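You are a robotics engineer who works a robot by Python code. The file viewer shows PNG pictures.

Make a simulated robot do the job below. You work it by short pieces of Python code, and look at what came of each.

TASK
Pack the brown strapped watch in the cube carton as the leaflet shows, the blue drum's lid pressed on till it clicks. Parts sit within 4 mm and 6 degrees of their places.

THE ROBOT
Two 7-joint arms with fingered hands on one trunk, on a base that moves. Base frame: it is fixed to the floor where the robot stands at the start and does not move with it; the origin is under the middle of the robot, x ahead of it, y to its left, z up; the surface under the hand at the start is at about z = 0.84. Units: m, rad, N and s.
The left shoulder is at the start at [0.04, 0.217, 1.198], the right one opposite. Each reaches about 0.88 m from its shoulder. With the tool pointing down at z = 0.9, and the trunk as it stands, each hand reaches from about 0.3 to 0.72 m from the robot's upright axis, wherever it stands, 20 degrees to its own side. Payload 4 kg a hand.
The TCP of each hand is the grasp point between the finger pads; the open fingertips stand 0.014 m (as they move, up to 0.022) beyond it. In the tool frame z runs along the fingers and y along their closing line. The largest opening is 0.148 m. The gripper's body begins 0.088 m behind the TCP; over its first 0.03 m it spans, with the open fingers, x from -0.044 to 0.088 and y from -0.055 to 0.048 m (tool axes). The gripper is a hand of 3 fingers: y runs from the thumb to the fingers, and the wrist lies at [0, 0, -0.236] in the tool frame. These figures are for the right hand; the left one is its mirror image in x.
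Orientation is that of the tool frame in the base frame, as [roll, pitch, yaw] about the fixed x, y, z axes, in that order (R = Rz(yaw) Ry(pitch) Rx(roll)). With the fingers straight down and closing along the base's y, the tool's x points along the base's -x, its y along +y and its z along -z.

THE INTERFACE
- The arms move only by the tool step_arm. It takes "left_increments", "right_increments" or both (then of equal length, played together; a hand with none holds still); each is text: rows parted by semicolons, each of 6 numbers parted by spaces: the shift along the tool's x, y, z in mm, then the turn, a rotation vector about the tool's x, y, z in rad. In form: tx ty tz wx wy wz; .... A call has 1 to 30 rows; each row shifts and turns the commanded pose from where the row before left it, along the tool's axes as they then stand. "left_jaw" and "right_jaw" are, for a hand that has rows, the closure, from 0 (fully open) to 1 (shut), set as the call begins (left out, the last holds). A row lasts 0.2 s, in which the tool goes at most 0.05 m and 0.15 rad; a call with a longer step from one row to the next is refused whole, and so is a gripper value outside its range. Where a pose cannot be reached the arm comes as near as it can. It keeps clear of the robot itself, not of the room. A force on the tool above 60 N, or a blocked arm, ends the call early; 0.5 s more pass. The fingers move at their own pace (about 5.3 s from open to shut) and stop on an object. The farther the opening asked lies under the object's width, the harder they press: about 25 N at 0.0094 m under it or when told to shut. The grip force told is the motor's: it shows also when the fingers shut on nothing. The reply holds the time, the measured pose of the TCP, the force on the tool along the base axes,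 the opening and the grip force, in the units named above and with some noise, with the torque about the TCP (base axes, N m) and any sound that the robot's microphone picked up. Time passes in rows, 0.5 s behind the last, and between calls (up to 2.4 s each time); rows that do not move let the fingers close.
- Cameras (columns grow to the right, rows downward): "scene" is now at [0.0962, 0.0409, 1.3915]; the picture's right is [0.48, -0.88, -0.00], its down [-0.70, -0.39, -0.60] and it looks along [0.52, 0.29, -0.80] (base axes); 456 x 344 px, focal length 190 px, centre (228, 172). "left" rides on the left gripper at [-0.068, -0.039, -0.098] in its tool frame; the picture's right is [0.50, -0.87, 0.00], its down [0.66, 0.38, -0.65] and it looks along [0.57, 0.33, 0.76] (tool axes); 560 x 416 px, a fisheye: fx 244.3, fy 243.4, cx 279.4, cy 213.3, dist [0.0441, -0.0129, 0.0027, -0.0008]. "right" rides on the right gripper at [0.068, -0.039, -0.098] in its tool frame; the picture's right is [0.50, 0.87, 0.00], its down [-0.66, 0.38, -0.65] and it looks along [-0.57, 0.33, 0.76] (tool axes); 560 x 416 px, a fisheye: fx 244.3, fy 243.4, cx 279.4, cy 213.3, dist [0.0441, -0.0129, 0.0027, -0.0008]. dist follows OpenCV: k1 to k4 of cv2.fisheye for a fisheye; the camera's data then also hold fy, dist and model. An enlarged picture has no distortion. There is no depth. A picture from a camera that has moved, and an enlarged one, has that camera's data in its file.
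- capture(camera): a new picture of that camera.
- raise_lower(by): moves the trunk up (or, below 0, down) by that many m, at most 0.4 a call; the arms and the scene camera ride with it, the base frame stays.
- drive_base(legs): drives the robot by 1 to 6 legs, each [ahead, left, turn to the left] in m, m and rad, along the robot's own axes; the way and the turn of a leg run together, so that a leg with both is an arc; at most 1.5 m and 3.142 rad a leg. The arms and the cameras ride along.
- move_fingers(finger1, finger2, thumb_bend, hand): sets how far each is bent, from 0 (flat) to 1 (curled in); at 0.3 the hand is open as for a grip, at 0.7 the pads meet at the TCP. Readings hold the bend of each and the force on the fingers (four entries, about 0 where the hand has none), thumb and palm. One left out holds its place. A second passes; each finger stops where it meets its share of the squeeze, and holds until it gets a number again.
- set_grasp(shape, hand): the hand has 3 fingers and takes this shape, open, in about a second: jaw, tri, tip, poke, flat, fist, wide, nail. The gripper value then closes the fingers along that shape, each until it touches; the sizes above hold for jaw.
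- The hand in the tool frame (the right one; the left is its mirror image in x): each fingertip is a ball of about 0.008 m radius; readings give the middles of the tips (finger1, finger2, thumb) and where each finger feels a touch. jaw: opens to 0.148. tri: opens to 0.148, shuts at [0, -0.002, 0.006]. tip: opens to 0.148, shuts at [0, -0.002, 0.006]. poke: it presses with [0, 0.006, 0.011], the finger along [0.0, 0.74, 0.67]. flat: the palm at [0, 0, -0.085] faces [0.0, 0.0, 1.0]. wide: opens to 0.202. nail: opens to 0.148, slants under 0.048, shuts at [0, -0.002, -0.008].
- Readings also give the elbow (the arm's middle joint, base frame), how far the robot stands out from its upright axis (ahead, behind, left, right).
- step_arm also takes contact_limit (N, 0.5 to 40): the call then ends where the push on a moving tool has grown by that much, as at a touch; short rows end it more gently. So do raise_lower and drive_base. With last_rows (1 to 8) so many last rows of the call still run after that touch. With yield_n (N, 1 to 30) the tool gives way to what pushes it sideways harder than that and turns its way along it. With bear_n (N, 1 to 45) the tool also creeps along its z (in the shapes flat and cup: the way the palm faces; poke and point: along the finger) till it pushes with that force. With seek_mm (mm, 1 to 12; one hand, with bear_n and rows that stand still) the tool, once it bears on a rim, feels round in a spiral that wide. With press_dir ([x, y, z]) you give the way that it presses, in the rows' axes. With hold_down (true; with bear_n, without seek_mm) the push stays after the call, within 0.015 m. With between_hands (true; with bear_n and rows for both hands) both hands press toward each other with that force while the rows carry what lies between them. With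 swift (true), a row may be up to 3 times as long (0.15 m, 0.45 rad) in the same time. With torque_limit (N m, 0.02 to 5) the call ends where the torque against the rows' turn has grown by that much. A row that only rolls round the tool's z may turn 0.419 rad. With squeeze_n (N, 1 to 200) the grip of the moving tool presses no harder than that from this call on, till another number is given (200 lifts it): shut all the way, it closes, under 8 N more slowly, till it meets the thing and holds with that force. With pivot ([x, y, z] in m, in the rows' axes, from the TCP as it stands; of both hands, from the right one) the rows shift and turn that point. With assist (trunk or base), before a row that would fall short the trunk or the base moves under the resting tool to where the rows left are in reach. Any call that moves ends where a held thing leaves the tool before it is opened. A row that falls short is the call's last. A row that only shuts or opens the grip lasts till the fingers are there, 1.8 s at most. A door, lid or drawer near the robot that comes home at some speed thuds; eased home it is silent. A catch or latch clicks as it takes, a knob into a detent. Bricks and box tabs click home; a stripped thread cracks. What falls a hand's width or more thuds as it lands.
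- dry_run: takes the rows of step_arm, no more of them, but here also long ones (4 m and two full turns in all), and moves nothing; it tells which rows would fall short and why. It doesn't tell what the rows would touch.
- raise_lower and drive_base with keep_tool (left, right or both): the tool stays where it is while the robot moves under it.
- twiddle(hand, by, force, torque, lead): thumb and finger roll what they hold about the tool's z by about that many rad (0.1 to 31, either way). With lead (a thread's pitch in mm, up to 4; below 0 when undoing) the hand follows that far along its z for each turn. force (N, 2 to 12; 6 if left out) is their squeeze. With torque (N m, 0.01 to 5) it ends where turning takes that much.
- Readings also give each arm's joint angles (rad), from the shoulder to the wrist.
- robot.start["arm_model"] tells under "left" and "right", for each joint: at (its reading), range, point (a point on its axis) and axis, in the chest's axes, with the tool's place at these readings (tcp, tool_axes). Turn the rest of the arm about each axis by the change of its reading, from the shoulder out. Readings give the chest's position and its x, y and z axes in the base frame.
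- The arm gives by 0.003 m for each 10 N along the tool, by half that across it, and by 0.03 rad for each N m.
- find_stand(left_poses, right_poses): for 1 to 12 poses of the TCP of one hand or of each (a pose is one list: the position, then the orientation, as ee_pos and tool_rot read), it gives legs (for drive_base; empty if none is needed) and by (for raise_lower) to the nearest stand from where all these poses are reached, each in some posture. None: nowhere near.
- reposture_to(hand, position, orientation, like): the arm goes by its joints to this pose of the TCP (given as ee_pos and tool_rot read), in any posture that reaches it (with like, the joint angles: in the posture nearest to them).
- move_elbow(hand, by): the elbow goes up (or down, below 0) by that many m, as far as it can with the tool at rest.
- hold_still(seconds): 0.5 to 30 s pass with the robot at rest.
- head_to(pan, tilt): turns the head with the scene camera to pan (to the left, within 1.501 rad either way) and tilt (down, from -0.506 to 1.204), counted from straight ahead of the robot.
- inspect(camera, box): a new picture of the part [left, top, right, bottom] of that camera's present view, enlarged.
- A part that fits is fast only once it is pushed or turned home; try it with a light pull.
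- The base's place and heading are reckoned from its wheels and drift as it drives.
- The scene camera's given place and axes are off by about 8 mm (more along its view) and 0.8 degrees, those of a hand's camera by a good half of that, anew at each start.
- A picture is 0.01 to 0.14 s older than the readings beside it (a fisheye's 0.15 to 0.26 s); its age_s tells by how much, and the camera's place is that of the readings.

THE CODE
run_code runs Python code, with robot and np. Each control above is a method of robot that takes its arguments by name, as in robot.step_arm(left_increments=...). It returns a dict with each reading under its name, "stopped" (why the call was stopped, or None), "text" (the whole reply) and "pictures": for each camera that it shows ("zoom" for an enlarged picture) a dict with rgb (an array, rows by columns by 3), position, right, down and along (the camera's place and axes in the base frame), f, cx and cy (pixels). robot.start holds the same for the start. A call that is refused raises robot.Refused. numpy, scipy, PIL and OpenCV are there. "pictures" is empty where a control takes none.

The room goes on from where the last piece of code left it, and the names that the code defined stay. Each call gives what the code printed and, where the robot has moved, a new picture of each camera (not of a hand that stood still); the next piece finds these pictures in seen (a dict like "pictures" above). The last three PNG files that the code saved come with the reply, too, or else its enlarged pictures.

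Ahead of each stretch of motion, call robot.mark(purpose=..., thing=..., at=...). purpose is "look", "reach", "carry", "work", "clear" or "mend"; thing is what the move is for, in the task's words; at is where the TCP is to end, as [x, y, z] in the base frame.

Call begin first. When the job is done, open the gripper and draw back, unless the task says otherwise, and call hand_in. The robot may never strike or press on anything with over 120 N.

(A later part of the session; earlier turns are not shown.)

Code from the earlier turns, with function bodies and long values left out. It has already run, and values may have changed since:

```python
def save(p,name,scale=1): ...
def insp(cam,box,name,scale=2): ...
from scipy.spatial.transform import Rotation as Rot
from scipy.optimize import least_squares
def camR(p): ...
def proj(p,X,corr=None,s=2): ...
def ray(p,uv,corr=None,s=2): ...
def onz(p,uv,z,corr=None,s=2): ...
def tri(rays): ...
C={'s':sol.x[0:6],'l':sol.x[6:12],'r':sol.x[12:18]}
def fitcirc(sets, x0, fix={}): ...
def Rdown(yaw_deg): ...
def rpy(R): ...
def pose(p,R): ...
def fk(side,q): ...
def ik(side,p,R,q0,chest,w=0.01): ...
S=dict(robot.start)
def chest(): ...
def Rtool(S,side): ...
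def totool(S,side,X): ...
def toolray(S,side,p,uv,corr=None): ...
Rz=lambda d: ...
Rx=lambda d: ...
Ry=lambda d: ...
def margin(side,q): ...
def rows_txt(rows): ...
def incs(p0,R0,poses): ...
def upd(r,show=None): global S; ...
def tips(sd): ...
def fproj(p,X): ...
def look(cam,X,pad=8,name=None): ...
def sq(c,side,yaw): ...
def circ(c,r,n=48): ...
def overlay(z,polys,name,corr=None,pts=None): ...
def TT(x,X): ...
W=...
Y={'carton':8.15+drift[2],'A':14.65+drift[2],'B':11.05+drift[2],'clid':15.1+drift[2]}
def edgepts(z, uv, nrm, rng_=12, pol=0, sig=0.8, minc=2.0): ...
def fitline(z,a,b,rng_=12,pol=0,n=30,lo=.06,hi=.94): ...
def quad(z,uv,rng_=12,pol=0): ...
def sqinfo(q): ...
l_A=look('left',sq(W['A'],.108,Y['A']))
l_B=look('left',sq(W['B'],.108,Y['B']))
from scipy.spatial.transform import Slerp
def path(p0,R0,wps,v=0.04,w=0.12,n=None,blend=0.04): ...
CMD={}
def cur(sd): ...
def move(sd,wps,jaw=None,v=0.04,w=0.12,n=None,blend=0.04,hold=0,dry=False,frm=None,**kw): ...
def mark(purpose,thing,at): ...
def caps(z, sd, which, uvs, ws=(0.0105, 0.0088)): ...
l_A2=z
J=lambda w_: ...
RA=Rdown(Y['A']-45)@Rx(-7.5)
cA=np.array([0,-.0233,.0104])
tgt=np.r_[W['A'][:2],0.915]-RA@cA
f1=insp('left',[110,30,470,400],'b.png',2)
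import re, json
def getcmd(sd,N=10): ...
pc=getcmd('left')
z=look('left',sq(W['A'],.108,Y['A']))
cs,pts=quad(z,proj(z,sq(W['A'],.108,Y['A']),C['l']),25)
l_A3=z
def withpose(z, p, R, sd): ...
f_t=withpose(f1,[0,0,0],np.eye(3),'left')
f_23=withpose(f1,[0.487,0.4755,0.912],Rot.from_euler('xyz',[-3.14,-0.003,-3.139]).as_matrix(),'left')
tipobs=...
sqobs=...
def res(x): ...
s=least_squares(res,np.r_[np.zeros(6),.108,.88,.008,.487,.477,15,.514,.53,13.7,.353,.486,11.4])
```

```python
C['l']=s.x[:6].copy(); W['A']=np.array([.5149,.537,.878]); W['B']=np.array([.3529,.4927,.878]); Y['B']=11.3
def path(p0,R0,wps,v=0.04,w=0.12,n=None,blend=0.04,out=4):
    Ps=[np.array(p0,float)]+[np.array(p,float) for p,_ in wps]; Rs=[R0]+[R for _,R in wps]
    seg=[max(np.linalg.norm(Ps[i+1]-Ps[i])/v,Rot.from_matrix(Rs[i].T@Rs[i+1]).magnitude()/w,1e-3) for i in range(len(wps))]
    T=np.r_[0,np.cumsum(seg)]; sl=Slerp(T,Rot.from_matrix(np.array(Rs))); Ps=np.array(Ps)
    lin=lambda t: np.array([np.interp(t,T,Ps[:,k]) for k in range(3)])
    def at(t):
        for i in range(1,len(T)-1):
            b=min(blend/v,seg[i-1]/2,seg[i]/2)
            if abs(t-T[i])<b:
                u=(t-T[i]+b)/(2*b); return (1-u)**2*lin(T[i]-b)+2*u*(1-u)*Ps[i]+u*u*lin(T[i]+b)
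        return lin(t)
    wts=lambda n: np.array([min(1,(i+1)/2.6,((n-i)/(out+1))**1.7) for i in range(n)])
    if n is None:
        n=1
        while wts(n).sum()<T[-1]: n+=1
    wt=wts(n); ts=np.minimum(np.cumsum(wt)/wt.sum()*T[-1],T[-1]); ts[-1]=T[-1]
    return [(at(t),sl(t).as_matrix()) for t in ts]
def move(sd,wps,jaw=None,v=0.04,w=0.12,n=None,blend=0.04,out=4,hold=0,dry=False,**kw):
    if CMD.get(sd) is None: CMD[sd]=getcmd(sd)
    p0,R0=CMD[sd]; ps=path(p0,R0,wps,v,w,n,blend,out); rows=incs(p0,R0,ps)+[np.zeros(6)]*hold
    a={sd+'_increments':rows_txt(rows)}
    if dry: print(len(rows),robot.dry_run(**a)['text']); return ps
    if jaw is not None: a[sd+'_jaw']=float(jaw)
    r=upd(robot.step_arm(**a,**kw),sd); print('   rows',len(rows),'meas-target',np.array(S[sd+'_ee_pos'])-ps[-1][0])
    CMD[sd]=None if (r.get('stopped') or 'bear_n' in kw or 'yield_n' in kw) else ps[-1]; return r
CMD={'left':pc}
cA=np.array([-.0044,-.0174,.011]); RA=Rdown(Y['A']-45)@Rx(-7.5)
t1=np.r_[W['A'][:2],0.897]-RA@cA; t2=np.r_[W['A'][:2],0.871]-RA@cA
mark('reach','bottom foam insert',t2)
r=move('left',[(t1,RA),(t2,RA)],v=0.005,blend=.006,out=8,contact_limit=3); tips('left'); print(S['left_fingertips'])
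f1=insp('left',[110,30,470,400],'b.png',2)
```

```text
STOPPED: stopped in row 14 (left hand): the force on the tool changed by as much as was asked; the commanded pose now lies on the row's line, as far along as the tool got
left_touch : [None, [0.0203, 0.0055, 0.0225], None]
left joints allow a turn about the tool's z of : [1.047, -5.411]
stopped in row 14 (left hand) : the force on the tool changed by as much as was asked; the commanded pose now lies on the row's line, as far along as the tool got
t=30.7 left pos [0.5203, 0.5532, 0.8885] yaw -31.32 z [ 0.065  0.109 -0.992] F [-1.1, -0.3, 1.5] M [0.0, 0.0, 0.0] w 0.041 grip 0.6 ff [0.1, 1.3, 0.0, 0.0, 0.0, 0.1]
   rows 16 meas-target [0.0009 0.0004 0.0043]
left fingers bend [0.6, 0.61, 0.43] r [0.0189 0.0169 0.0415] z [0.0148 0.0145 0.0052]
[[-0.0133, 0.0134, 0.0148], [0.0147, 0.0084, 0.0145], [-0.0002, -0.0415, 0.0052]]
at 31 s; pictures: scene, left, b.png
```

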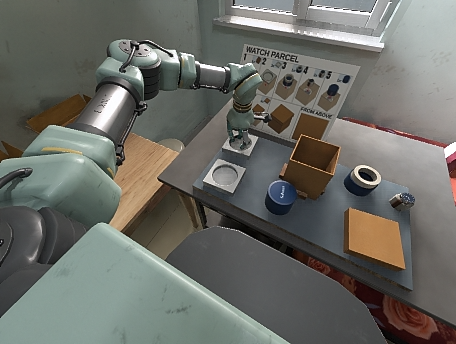

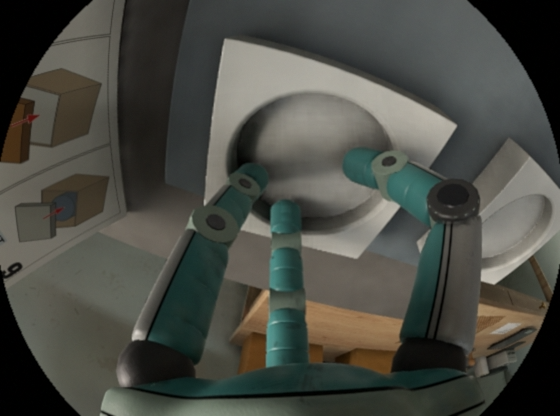

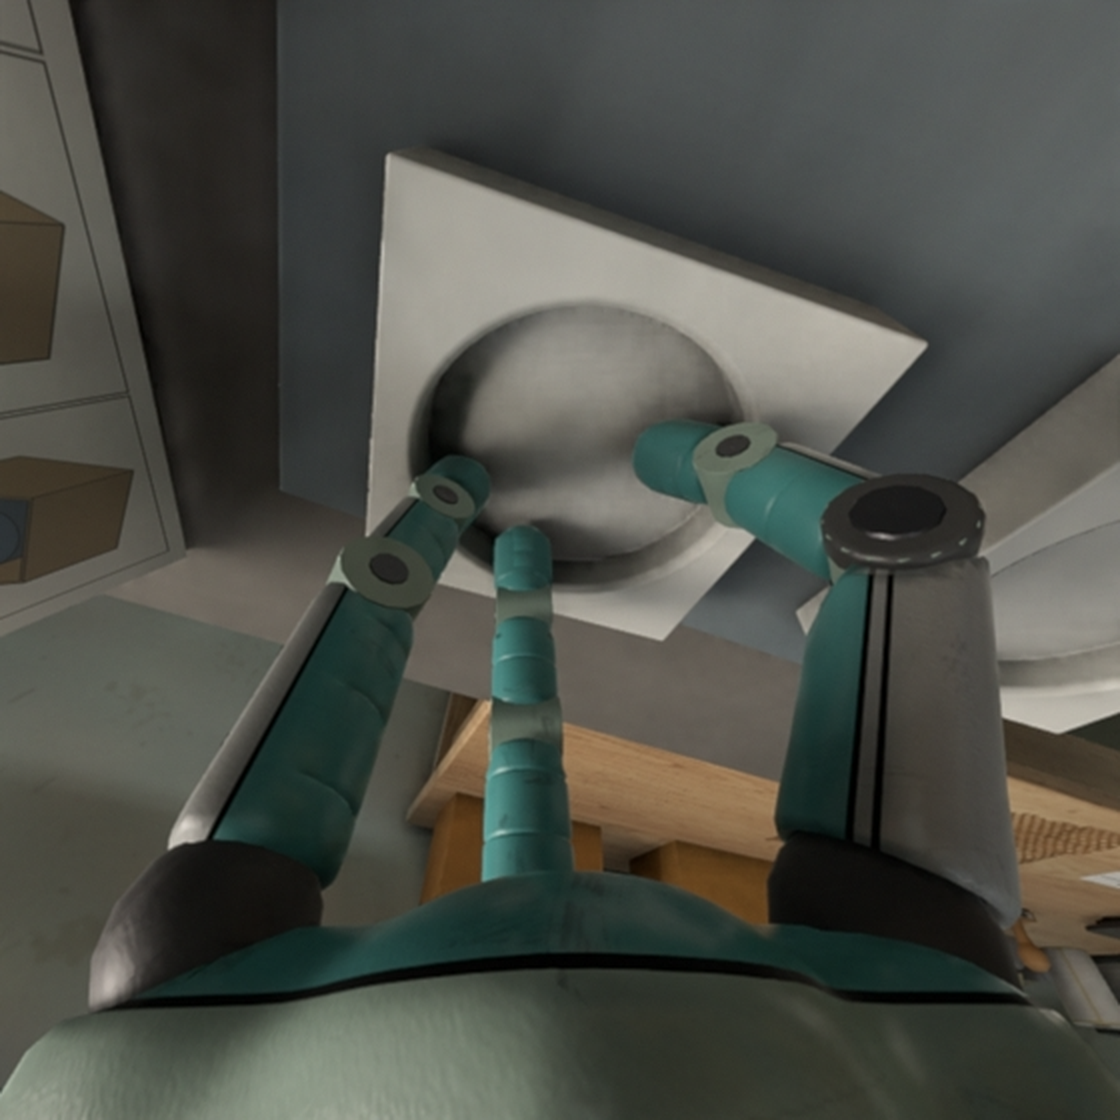

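```python
r=upd(robot.move_fingers(thumb_bend=0.425,hand='left'),'left'); tips('left'); print(S['left_fingertips'])
f1=insp('left',[110,30,470,400],'b.png',2)
```

```text
left_mean force : [0.08, 0.5, 0.99]
left_touch : [[-0.0162, 0.0168, 0.016], [0.0179, 0.0093, 0.0184], [0.0039, -0.0647, 0.003]]
right_mean force : [-0.01, 0.05, -0.03]
t=31.8 left pos [0.5203, 0.5533, 0.8885] yaw -31.20 z [ 0.066  0.109 -0.992] F [1.2, 0.7, 2.3] M [-0.04, 0.07, 0.0] w 0.0534 grip 4.2 ff [2.0, 2.1, 0.0, 0.0, 4.4, 0.0]
left fingers bend [0.62, 0.62, 0.4] r [0.0152 0.0156 0.0568] z [0.0132 0.014  0.0032]
[[-0.0109, 0.0106, 0.0132], [0.0143, 0.0062, 0.014], [-0.0001, -0.0568, 0.0032]]
at 32 s; pictures: scene, left, b.png
```

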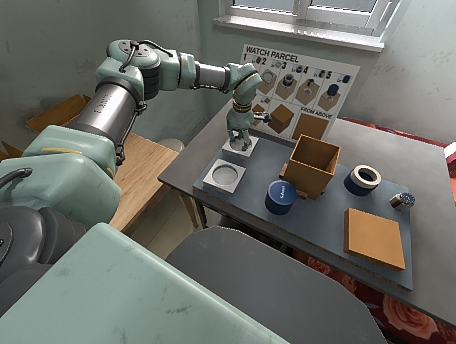

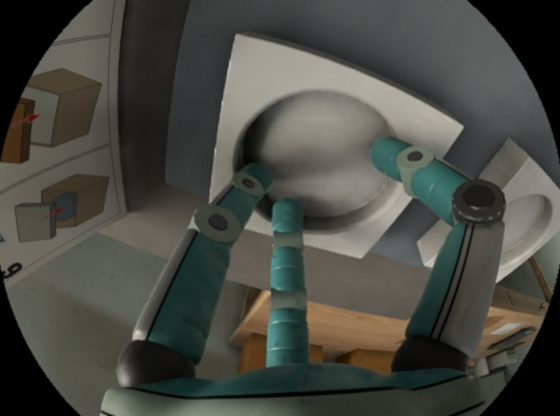

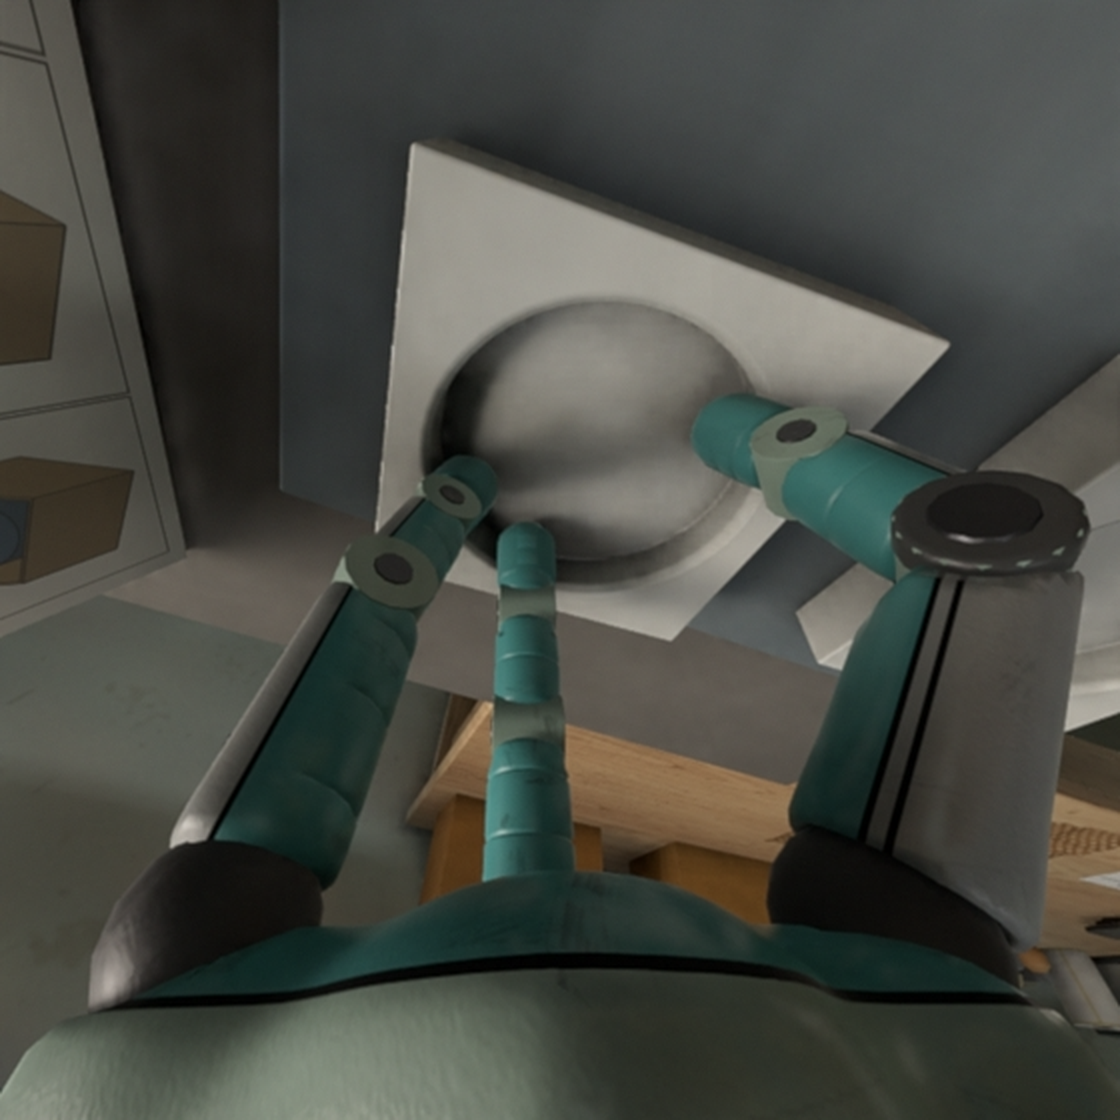

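```python
def pnp(z,uvs,X,corr,p0,R0):
    def f(x):
        Xw=X@(Rot.from_rotvec(x[3:]).as_matrix()@R0).T+x[:3]; return (proj(z,Xw,corr)-np.array(uvs)).ravel()
    s=least_squares(f,np.r_[p0,0,0,0]); return s.x[:3],Rot.from_rotvec(s.x[3:]).as_matrix()@R0,np.abs(s.fun).max()
def fitsq(z,p0,R0,side,rng_=15,level=False,edges=(0,1,2,3),pol=0,name=None,zfix=None,minn=5):
    corr=C[z['cam']]; X=sq([0,0,0],side,0); x=np.r_[p0,0,0,0]
    def full(x):
        x=x.copy()
        if level: x[3:5]=0
        if zfix is not None: x[2]=zfix
        return x
    def corners(x):
        x=full(x); return proj(z,X@(Rot.from_rotvec(x[3:]).as_matrix()@R0).T+x[:3],corr)
    for rr in (rng_,6):
        uv=corners(x); E=[(i,fitline(z,uv[i],uv[(i+1)%4],rr,pol,n=40,lo=.03,hi=.97)[1]) for i in edges]; E=[e for e in E if len(e[1])>=minn]
        def f(x):
            uv=corners(x); o=[]
            for i,pts in E:
                d=uv[(i+1)%4]-uv[i]; d/=np.linalg.norm(d); o+=list((pts-uv[i])@[-d[1],d[0]])
            return np.r_[o,1e-3*(x-full(x))]
        s=least_squares(f,x,loss='cauchy',f_scale=2.0); x=full(s.x)
    R=Rot.from_rotvec(x[3:]).as_matrix()@R0
    if name: overlay(z,[X@R.T+x[:3]],name,corr,np.concatenate([e[1] for e in E]))
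    print('sq',x[:3],'rpy',Rot.from_matrix(R).as_euler('xyz',degrees=True).round(2),'rms %.2f'%np.sqrt(np.mean(s.fun**2)),[(e[0],len(e[1])) for e in E])
    return x[:3],R
def caps(z,sd,which,uvs,ws=(.0105,.0088)):
    sg=-1 if sd=='left' else 1
    er=np.array([0,-1,0.]) if which=='t' else np.array([sg*.866,.5,0]); n=np.array([sg,0,0.]) if which=='t' else np.array([sg*.5,-.866,0])
    out=[]
    for uv,w_ in zip(uvs,ws):
        c_,d=toolray(S,sd,z,uv,C[sd[0]]); X=c_+d*(w_-c_@n)/(d@n); out.append([X@er,X[2]])
    return np.array(out)
print('thumb',caps(f1,'left','t',[(986,511),(796,431)]),'r=.026:',caps(f1,'left','f',[(269,523),(381,461)]),caps(f1,'left','t',[(816,518),(654,481)]))
f1['cam']='l'
pf,Rf,e=pnp(f1,[(672,641),(950,343),(411,142)],sq([0,0,0],.109,0)[:3],C['l'],W['A'],Rz(Y['A']))
pf,Rf=fitsq(f1,pf,Rz(Y['A']),.109); print('tool',totool(S,'left',pf))
FT=(totool(S,'left',pf),Rtool(S,'left').T@Rf)
mark('carry','bottom foam insert',[.52,.29,.91])
p0,_=cur('left')
r=move('left',[(p0+[0,0,.02],RA)],v=0.008,out=2); tips('left'); print(S['left_fingertips'])
def held(sd,T):
    p,R=cur(sd); return p+R@T[0],R@T[1]
f1=insp('left',[190,20,480,280],'b.png',2); f1['cam']='l'
pf,Rf=fitsq(f1,*held('left',FT),.109,name='b.png'); print('tool',totool(S,'left',pf))
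```

```text
thumb [[ 0.0686 -0.0528]
 [ 0.061  -0.0195]] r=.026: [[ 0.0531 -0.0453]
 [ 0.0423 -0.0142]] [[ 0.0533 -0.0439]
 [ 0.0345 -0.0156]]
sq [0.5131 0.5362 0.8805] rpy [ 0.19 -0.38 12.87] rms 0.23 [(0, 28), (1, 40), (2, 38), (3, 24)]
tool [-0.0027 -0.0193  0.0055]
cmd left [0.5202 0.5524 0.888 ] fit 0.0009 meas-cmd [0.0001 0.0009 0.0005] [-0.0031  0.0011  0.0021]
left_touch : [[-0.0148, 0.0175, 0.0159], [0.0176, 0.0131, 0.0151], [0.0034, -0.0664, 0.0042]]
left joints allow a turn about the tool's z of : [1.047, -5.411]
t=33.2 left pos [0.5194, 0.5543, 0.9094] yaw -31.25 z [ 0.067  0.109 -0.992] F [0.1, 0.0, -0.2] M [-0.01, -0.02, 0.03] w 0.0533 grip 3.4 ff [2.5, 1.4, 0.0, 0.0, 3.6, 0.0]
   rows 5 meas-target [-0.0009  0.001   0.0009]
left fingers bend [0.62, 0.61, 0.4] r [0.0143 0.0145 0.0584] z [0.0138 0.0154 0.0051]
[[-0.0109, 0.0092, 0.0138], [0.0133, 0.0057, 0.0154], [0.0005, -0.0584, 0.0051]]
sq [0.5107 0.5362 0.9003] rpy [ 0.52 -0.93 12.8 ] rms 0.22 [(0, 30), (1, 40), (2, 37), (3, 23)]
tool [-0.002  -0.021   0.0064]
at 33 s; pictures: scene, left, b.png
```

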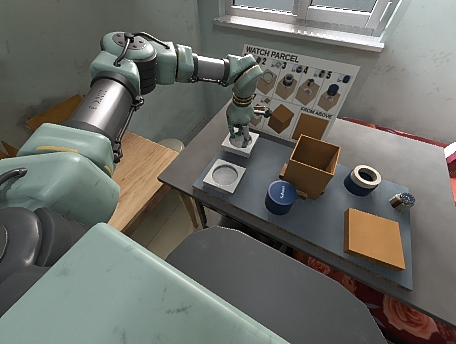

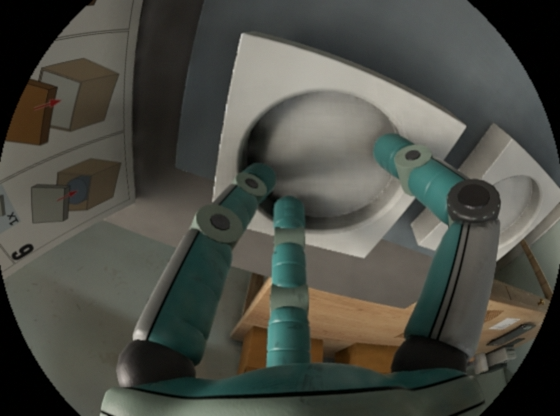

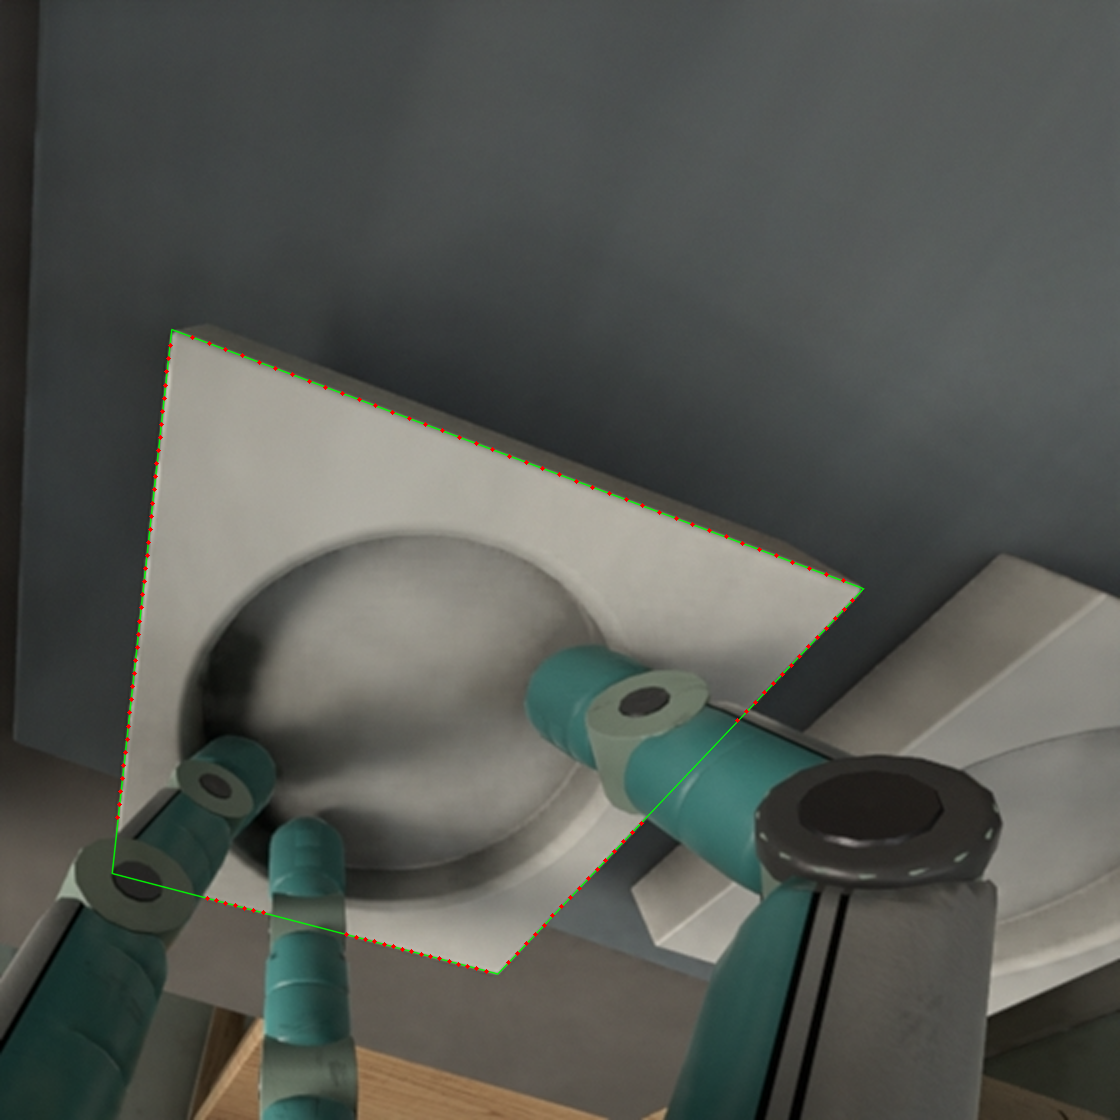

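```python
FT=(totool(S,'left',pf),Rtool(S,'left').T@Rf)
s_c=look('scene',sq(W['carton'],.116,Y['carton']),6); r_c=look('right',sq(W['carton'],.116,Y['carton']),6)
for z,nm in ((s_c,'a.png'),(r_c,None)):
    fitsq(z,W['carton'],Rz(Y['carton']),.1165,10,pol=-1,level=True,name=nm); fitsq(z,W['carton'],Rz(Y['carton']),.111,10,pol=1,level=True)
def toolfor(T,p,R):
    Rt=R@T[1].T; return np.array(p)-Rt@T[0],Rt
W['cartonL']=W['carton']+[0,.005,0]
g1=toolfor(FT,np.r_[pf[:2]+[0,-.05],1.06],Rz(12)); g2=toolfor(FT,np.r_[W['cartonL'][:2],1.05],Rz(Y['carton']))
mark('carry','bottom foam insert',g2[0]-[0,0,.148])
r=move('left',[g1,g2],v=0.035,blend=.07); tips('left')
```

```text
sq [0.5068 0.2749 0.9918] rpy [0.   0.   8.68] rms 0.78 [(0, 40), (1, 40), (2, 40), (3, 40)]
sq [0.5069 0.2748 0.9916] rpy [0.   0.   8.65] rms 0.47 [(0, 40), (1, 40), (2, 40), (3, 40)]
sq [0.5042 0.2729 0.9908] rpy [0.  0.  8.6] rms 0.53 [(0, 35), (1, 40), (2, 40), (3, 29)]
sq [0.5039 0.2725 0.9911] rpy [0.   0.   8.57] rms 0.49 [(0, 36), (1, 40), (2, 40), (3, 31)]
left_touch : [[-0.0152, 0.0165, 0.0158], [0.018, 0.0132, 0.0164], [0.0043, -0.0655, 0.005]]
left joints allow a turn about the tool's z of : [1.222, -5.236]
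t=37.1 left pos [0.5157, 0.2955, 1.0594] yaw -36.10 z [ 0.061  0.09  -0.994] F [0.5, 0.0, -0.4] M [0.02, 0.01, -0.01] w 0.0534 grip 3.7 ff [2.4, 1.1, 0.0, 0.0, 3.5, 0.0]
   rows 15 meas-target [0.0003 0.0002 0.0007]
left fingers bend [0.62, 0.61, 0.4] r [0.0143 0.0145 0.0584] z [0.0138 0.0154 0.0051]
at 37 s; pictures: scene, left, a.png
```

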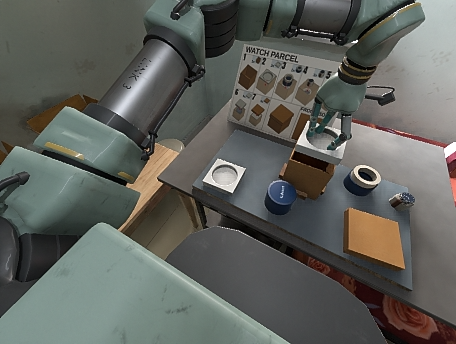

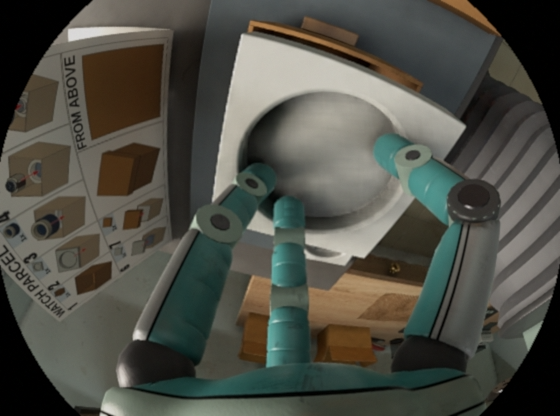

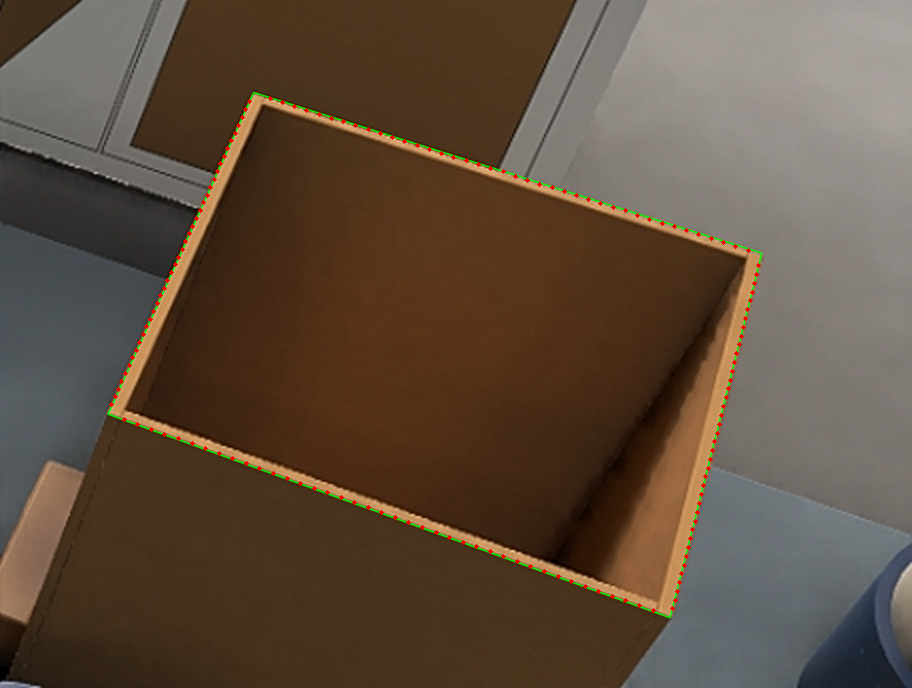

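```python
Y['carton']=8.6
pf,Rf=held('left',FT)
both=np.r_[sq(pf,.115,8.6),sq(W['carton'],.12,8.6)]
l_=look('left',both,6,'a.png'); s_=look('scene',both,4,'b.png'); r_=look('right',both,4,'c.png')
```

```text
at 37 s; pictures: a.png, b.png, c.png
```

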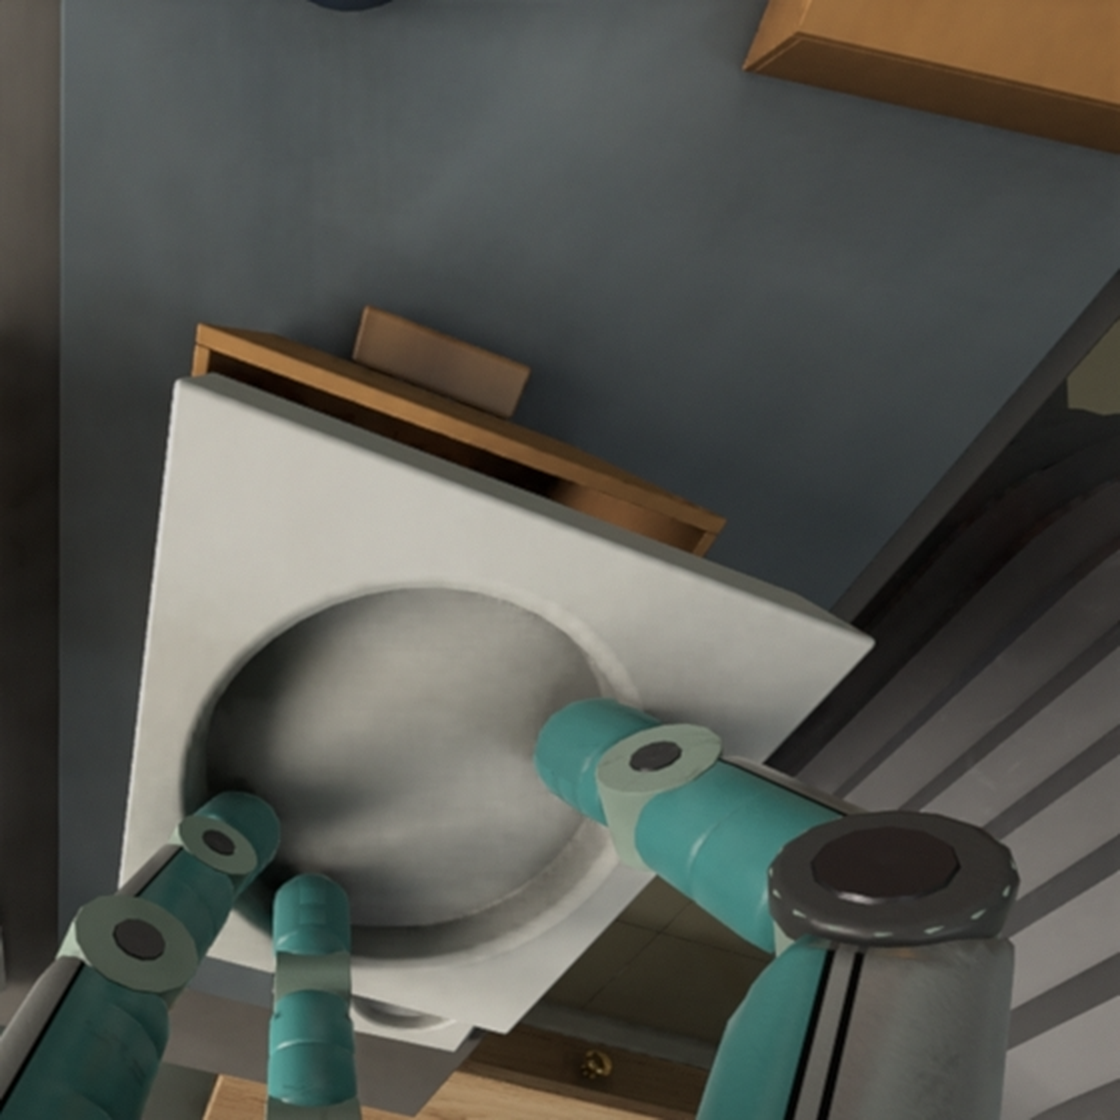

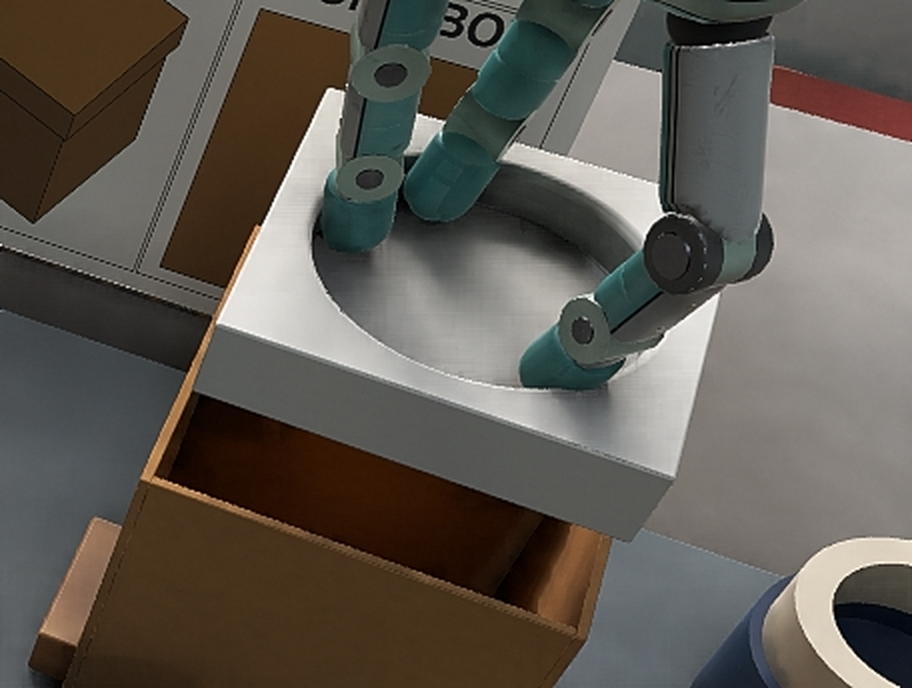

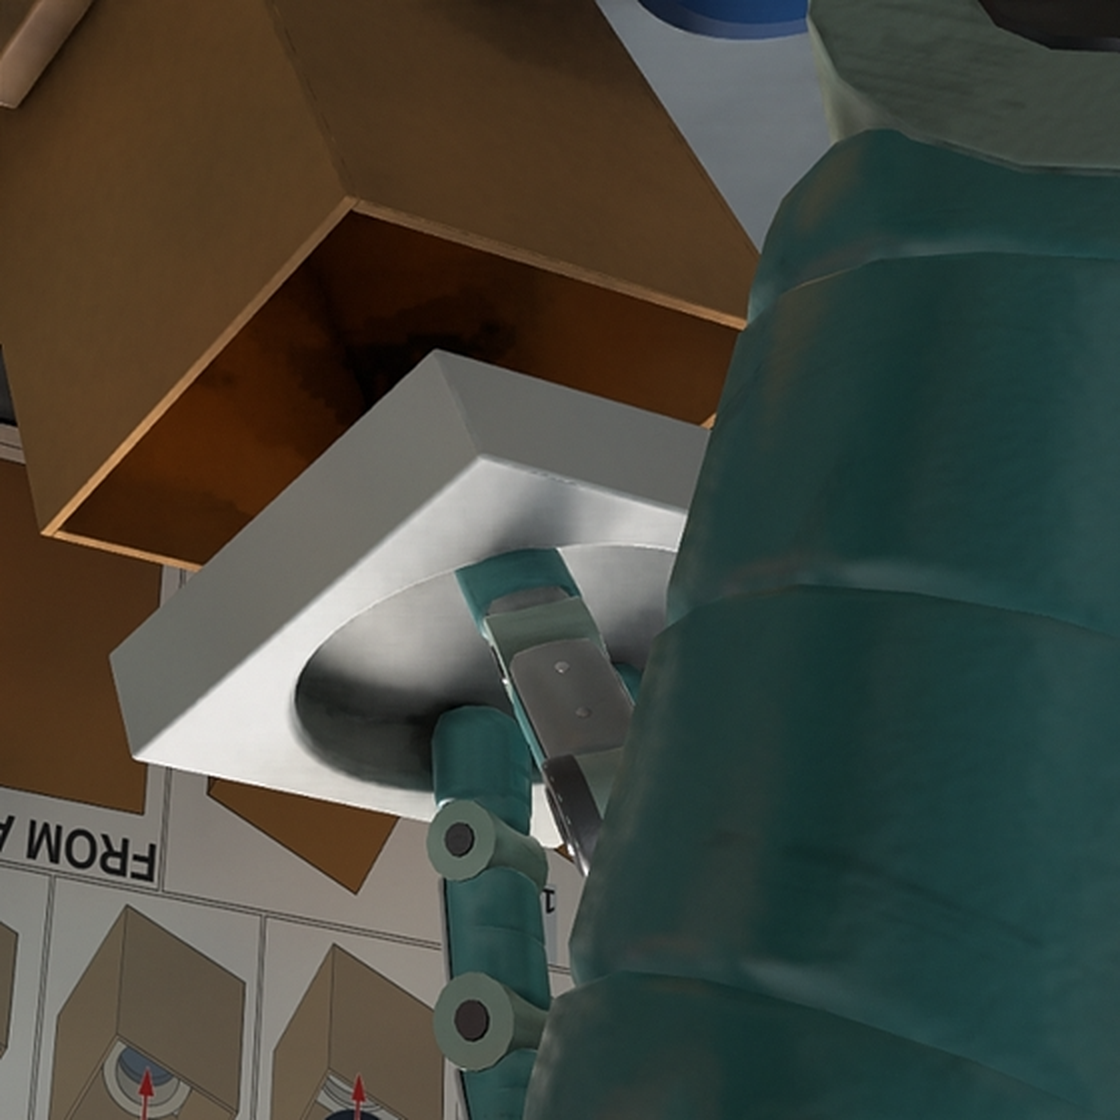

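```python
IX={'NL':0,'NR':1,'FR':2,'FL':3}
def relfit(views,pf,Rf,side=.109,th=.023,pc=None):
    # views: list of (pic,{key:uv}); keys: o/i/b (carton outer, inner, bottom), t/u (thing top, under) + corner
    pc=W['carton'] if pc is None else pc
    def f(x):
        R=Rot.from_rotvec(x[3:6]).as_matrix()@Rf
        M={'o':sq(pc,.1165,Y['carton']),'i':sq(pc,x[8],Y['carton']),'b':sq(pc-[0,0,.135],.1165,Y['carton']),'t':sq([0,0,0],x[6],0)@R.T+x[:3],'u':sq([0,0,-x[7]],x[6],0)@R.T+x[:3]}
        o=[(x[6]-side)/.002,(x[7]-th)/.002,(x[8]-.111)/.001]
        for j,(z,d) in enumerate(views):
            dc=x[9+6*j:15+6*j]; o+=list(dc[:3]/.005)+list(dc[3:]/.007)
            for k,uv in d.items(): o+=list((proj(z,M[k[0]][IX[k[1:]]],C[z['cam']]+dc)-uv)/1.2)
        return np.array(o)
    s=least_squares(f,np.r_[pf,0,0,0,side,th,.111,np.zeros(6*len(views))]); x=s.x; R=Rot.from_rotvec(x[3:6]).as_matrix()@Rf
    sd=np.sqrt(np.diag(np.linalg.inv(s.jac.T@s.jac)))
    print('thing-carton',x[:3]-pc,'sd',sd[:3],'rpy',Rot.from_matrix(R).as_euler('xyz',degrees=True).round(2),'size',x[6:9],'rms %.2f max %.1f'%(np.sqrt(np.mean(s.fun**2)),np.abs(s.fun).max()))
    return x[:3],R,x
V=[(l_,{'oFR':(198,323),'oNR':(727,521),'iFR':(211,350),'iNR':(706,531),'tFR':(175,380),'tNR':(876,642),'tNL':(510,1035),'uFR':(213,372)}),
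(s_,{'oNL':(140,481),'oNR':(586,638),'oFL':(254,225),'tFL':(328,87),'tNL':(216,323),'tNR':(676,478),'uNL':(194,391),'uNR':(632,542)}),
(r_,{'oNR':(348,195),'oFR':(41,535),'tNR':(482,456),'tFR':(132,757),'uNR':(436,348),'uFR':(109,656)})]
p1,R1,x=relfit(V,pf,Rf)
for v_ in V: relfit([v_],pf,Rf,side=x[6],th=x[7])
pf2,Rf2=fitsq(l_,pf,Rf,.109,8); print(pf)
```

```text
thing-carton [-0.0043 -0.0012  0.0593] sd [0.0003 0.0002 0.0003] rpy [0.08 0.71 8.08] size [0.1071 0.023  0.1107] rms 0.72 max 2.8
thing-carton [-0.0045 -0.0014  0.0603] sd [0.0009 0.0012 0.0022] rpy [ 0.09 -0.47  8.03] size [0.1063 0.0261 0.1106] rms 0.80 max 2.3
thing-carton [-0.0061 -0.0014  0.0611] sd [0.0081 0.0006 0.0063] rpy [-0.15  0.76  7.8 ] size [0.1071 0.0231 0.111 ] rms 0.51 max 1.4
thing-carton [-0.0095 -0.0068  0.0622] sd [0.007  0.0087 0.0053] rpy [-1.32  1.95  9.41] size [0.1073 0.022  0.111 ] rms 0.17 max 0.5
sq [0.5058 0.2781 1.0507] rpy [-0.15 -0.03  7.93] rms 0.15 [(0, 28), (1, 39), (2, 38), (3, 21)]
[0.5054 0.278  1.0507]
at 37 s; pictures: none, as the robot has not moved
```

```python
def shifted(sd,piv,d,rv=(0,0,0)):
    p,R=cur(sd); D=Rot.from_rotvec(np.radians(rv)).as_matrix(); return piv+D@(p-piv)+np.array(d),D@R
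g=shifted('left',pf2,[.0043+.0003,.0012+.0005,-.031],(0,-.3,.5))
r=move('left',[g],v=0.01,out=3)
pf,Rf=held('left',FT)
both=np.r_[sq(pf,.115,8.6),sq(W['carton'],.12,8.6)]
l_=look('left',both,6,'a.png'); s_=look('scene',both,4,'b.png'); r_=look('right',both,4,'c.png')
```

```text
left_touch : [[-0.0153, 0.0177, 0.0161], [0.0178, 0.013, 0.016], [0.004, -0.0659, 0.0054]]
left joints allow a turn about the tool's z of : [1.222, -5.236]
t=38.6 left pos [0.5205, 0.2987, 1.0296] yaw -35.47 z [ 0.059  0.091 -0.994] F [0.4, -0.1, -0.1] M [0.02, 0.01, 0.01] w 0.0534 grip 4.0 ff [2.4, 1.2, 0.0, 0.0, 3.5, 0.0]
   rows 6 meas-target [0.0004 0.0014 0.0011]
at 39 s; pictures: scene, left, a.png, b.png, c.png
```

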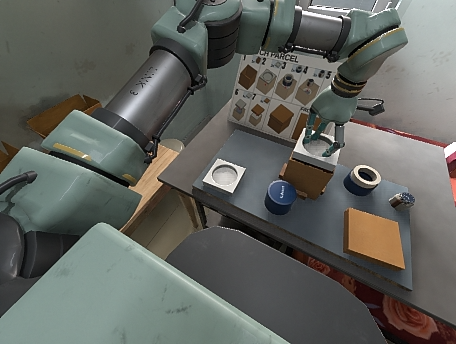

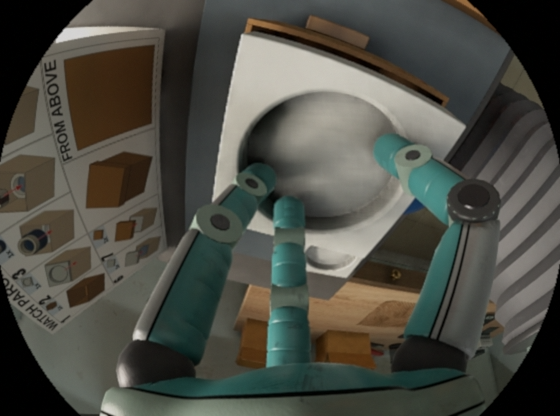

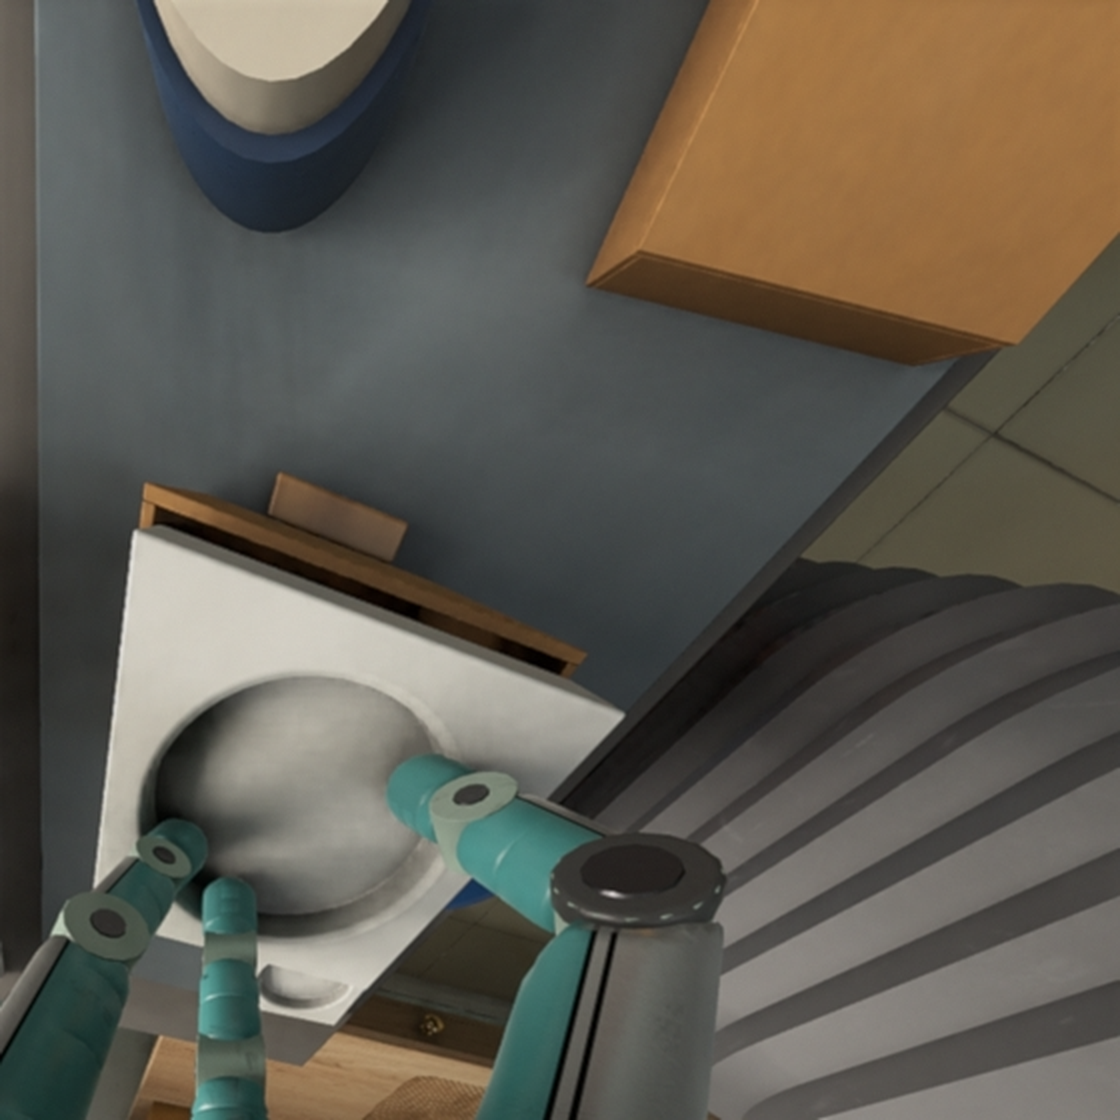

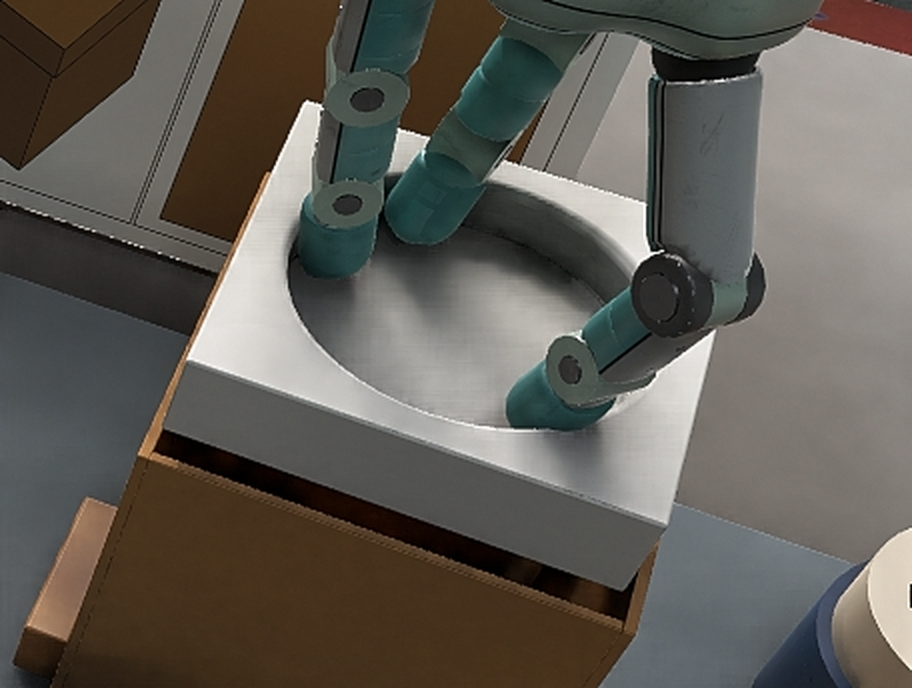

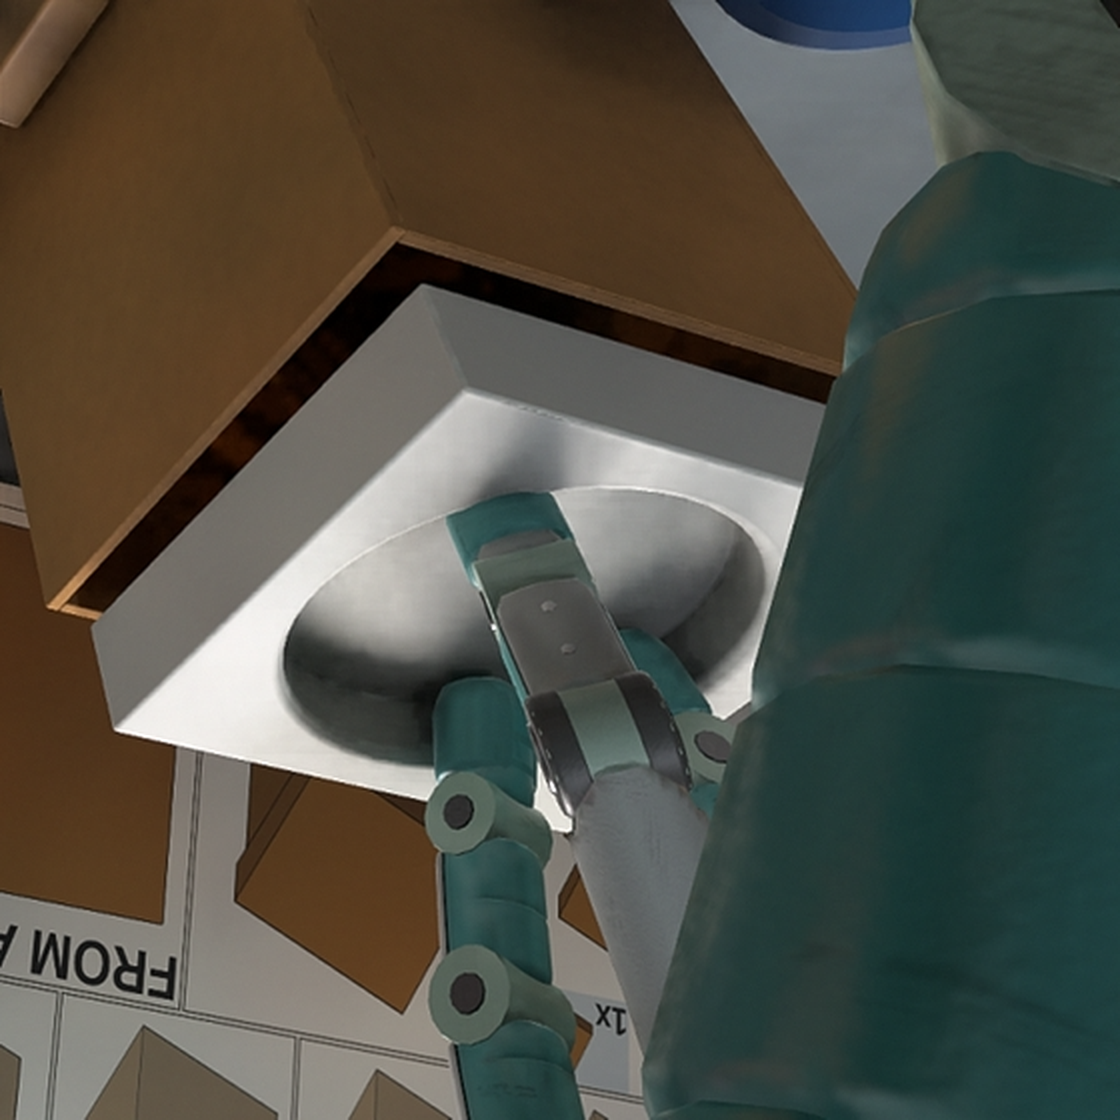

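```python
V=[(l_,{'oFR':(144,482),'oNR':(588,655),'iFR':(156,505),'iNR':(569,663),'tFR':(133,530),'tNR':(625,715),'tNL':(333,1026),'uFR':(162,524)}),
(s_,{'oNL':(137,457),'oNR':(636,634),'oFL':(265,171),'tFL':(306,100),'tNL':(186,360),'tNR':(668,526),'uNL':(164,429),'uNR':(624,591)}),
(r_,{'oNR':(394,223),'oFR':(47,610),'tNR':(466,389),'tFR':(114,730),'uNR':(421,283),'uFR':(91,628)})]
p1,R1,x=relfit(V,pf,Rf,side=.1071); print(CMD['left'][0])
```

```text
thing-carton [-0.0002  0.0018  0.0305] sd [0.0002 0.0002 0.0003] rpy [0.66 1.57 8.24] size [0.1071 0.0233 0.1109] rms 3.97 max 20.2
[0.5201 0.2973 1.0285]
at 39 s; pictures: none, as the robot has not moved
```

```python
del V[0][1]['tNL']
p1,R1,x=relfit(V,pf,Rf,side=.1071)
```

```text
thing-carton [-0.0002  0.0012  0.0299] sd [0.0002 0.0002 0.0003] rpy [-0.13  0.81  8.39] size [0.107  0.0231 0.1106] rms 0.68 max 2.5
at 39 s; pictures: none, as the robot has not moved
```

```python
Rc=Rz(0.2)@Ry(-.3)@CMD['left'][1]
mark('carry','bottom foam insert',[.5204,.2968,.918])
r=move('left',[([.5204,.2966,1.025],Rc),([.5204,.2969,.918],Rc)],v=0.0046,blend=.003,out=3,contact_limit=4); tips('left')
p0,R0=cur('left')
s_=look('scene',np.r_[sq(W['carton'],.13,8.6),[p0+R0@[-.09,-.06,-.13]]],4,'b.png'); r_=look('right',np.r_[sq(W['carton'],.13,8.6),[p0+R0@[-.09,-.06,-.13]]],4,'c.png')
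```

```text
STOPPED: stopped in row 6 (left hand): the held thing left the tool; the commanded pose is now the measured one
left joints allow a turn about the tool's z of : [1.222, -5.061]
stopped in row 6 (left hand) : the held thing left the tool; the commanded pose is now the measured one
t=40.0 left pos [0.5218, 0.2968, 1.0094] yaw -35.54 z [ 0.069  0.091 -0.993] F [0.2, 0.5, 0.0] M [0.05, 0.0, 0.01] w 0.0581 grip 0.2 ff [0.3, 0.0, 0.0, 0.0, 0.1, 0.1]
   rows 27 meas-target [ 0.0014 -0.0001  0.0914]
left fingers bend [0.61, 0.6, 0.43] r [0.0165 0.0164 0.06  ] z [0.0152 0.0149 0.0065]
at 40 s; pictures: scene, left, b.png, c.png
```

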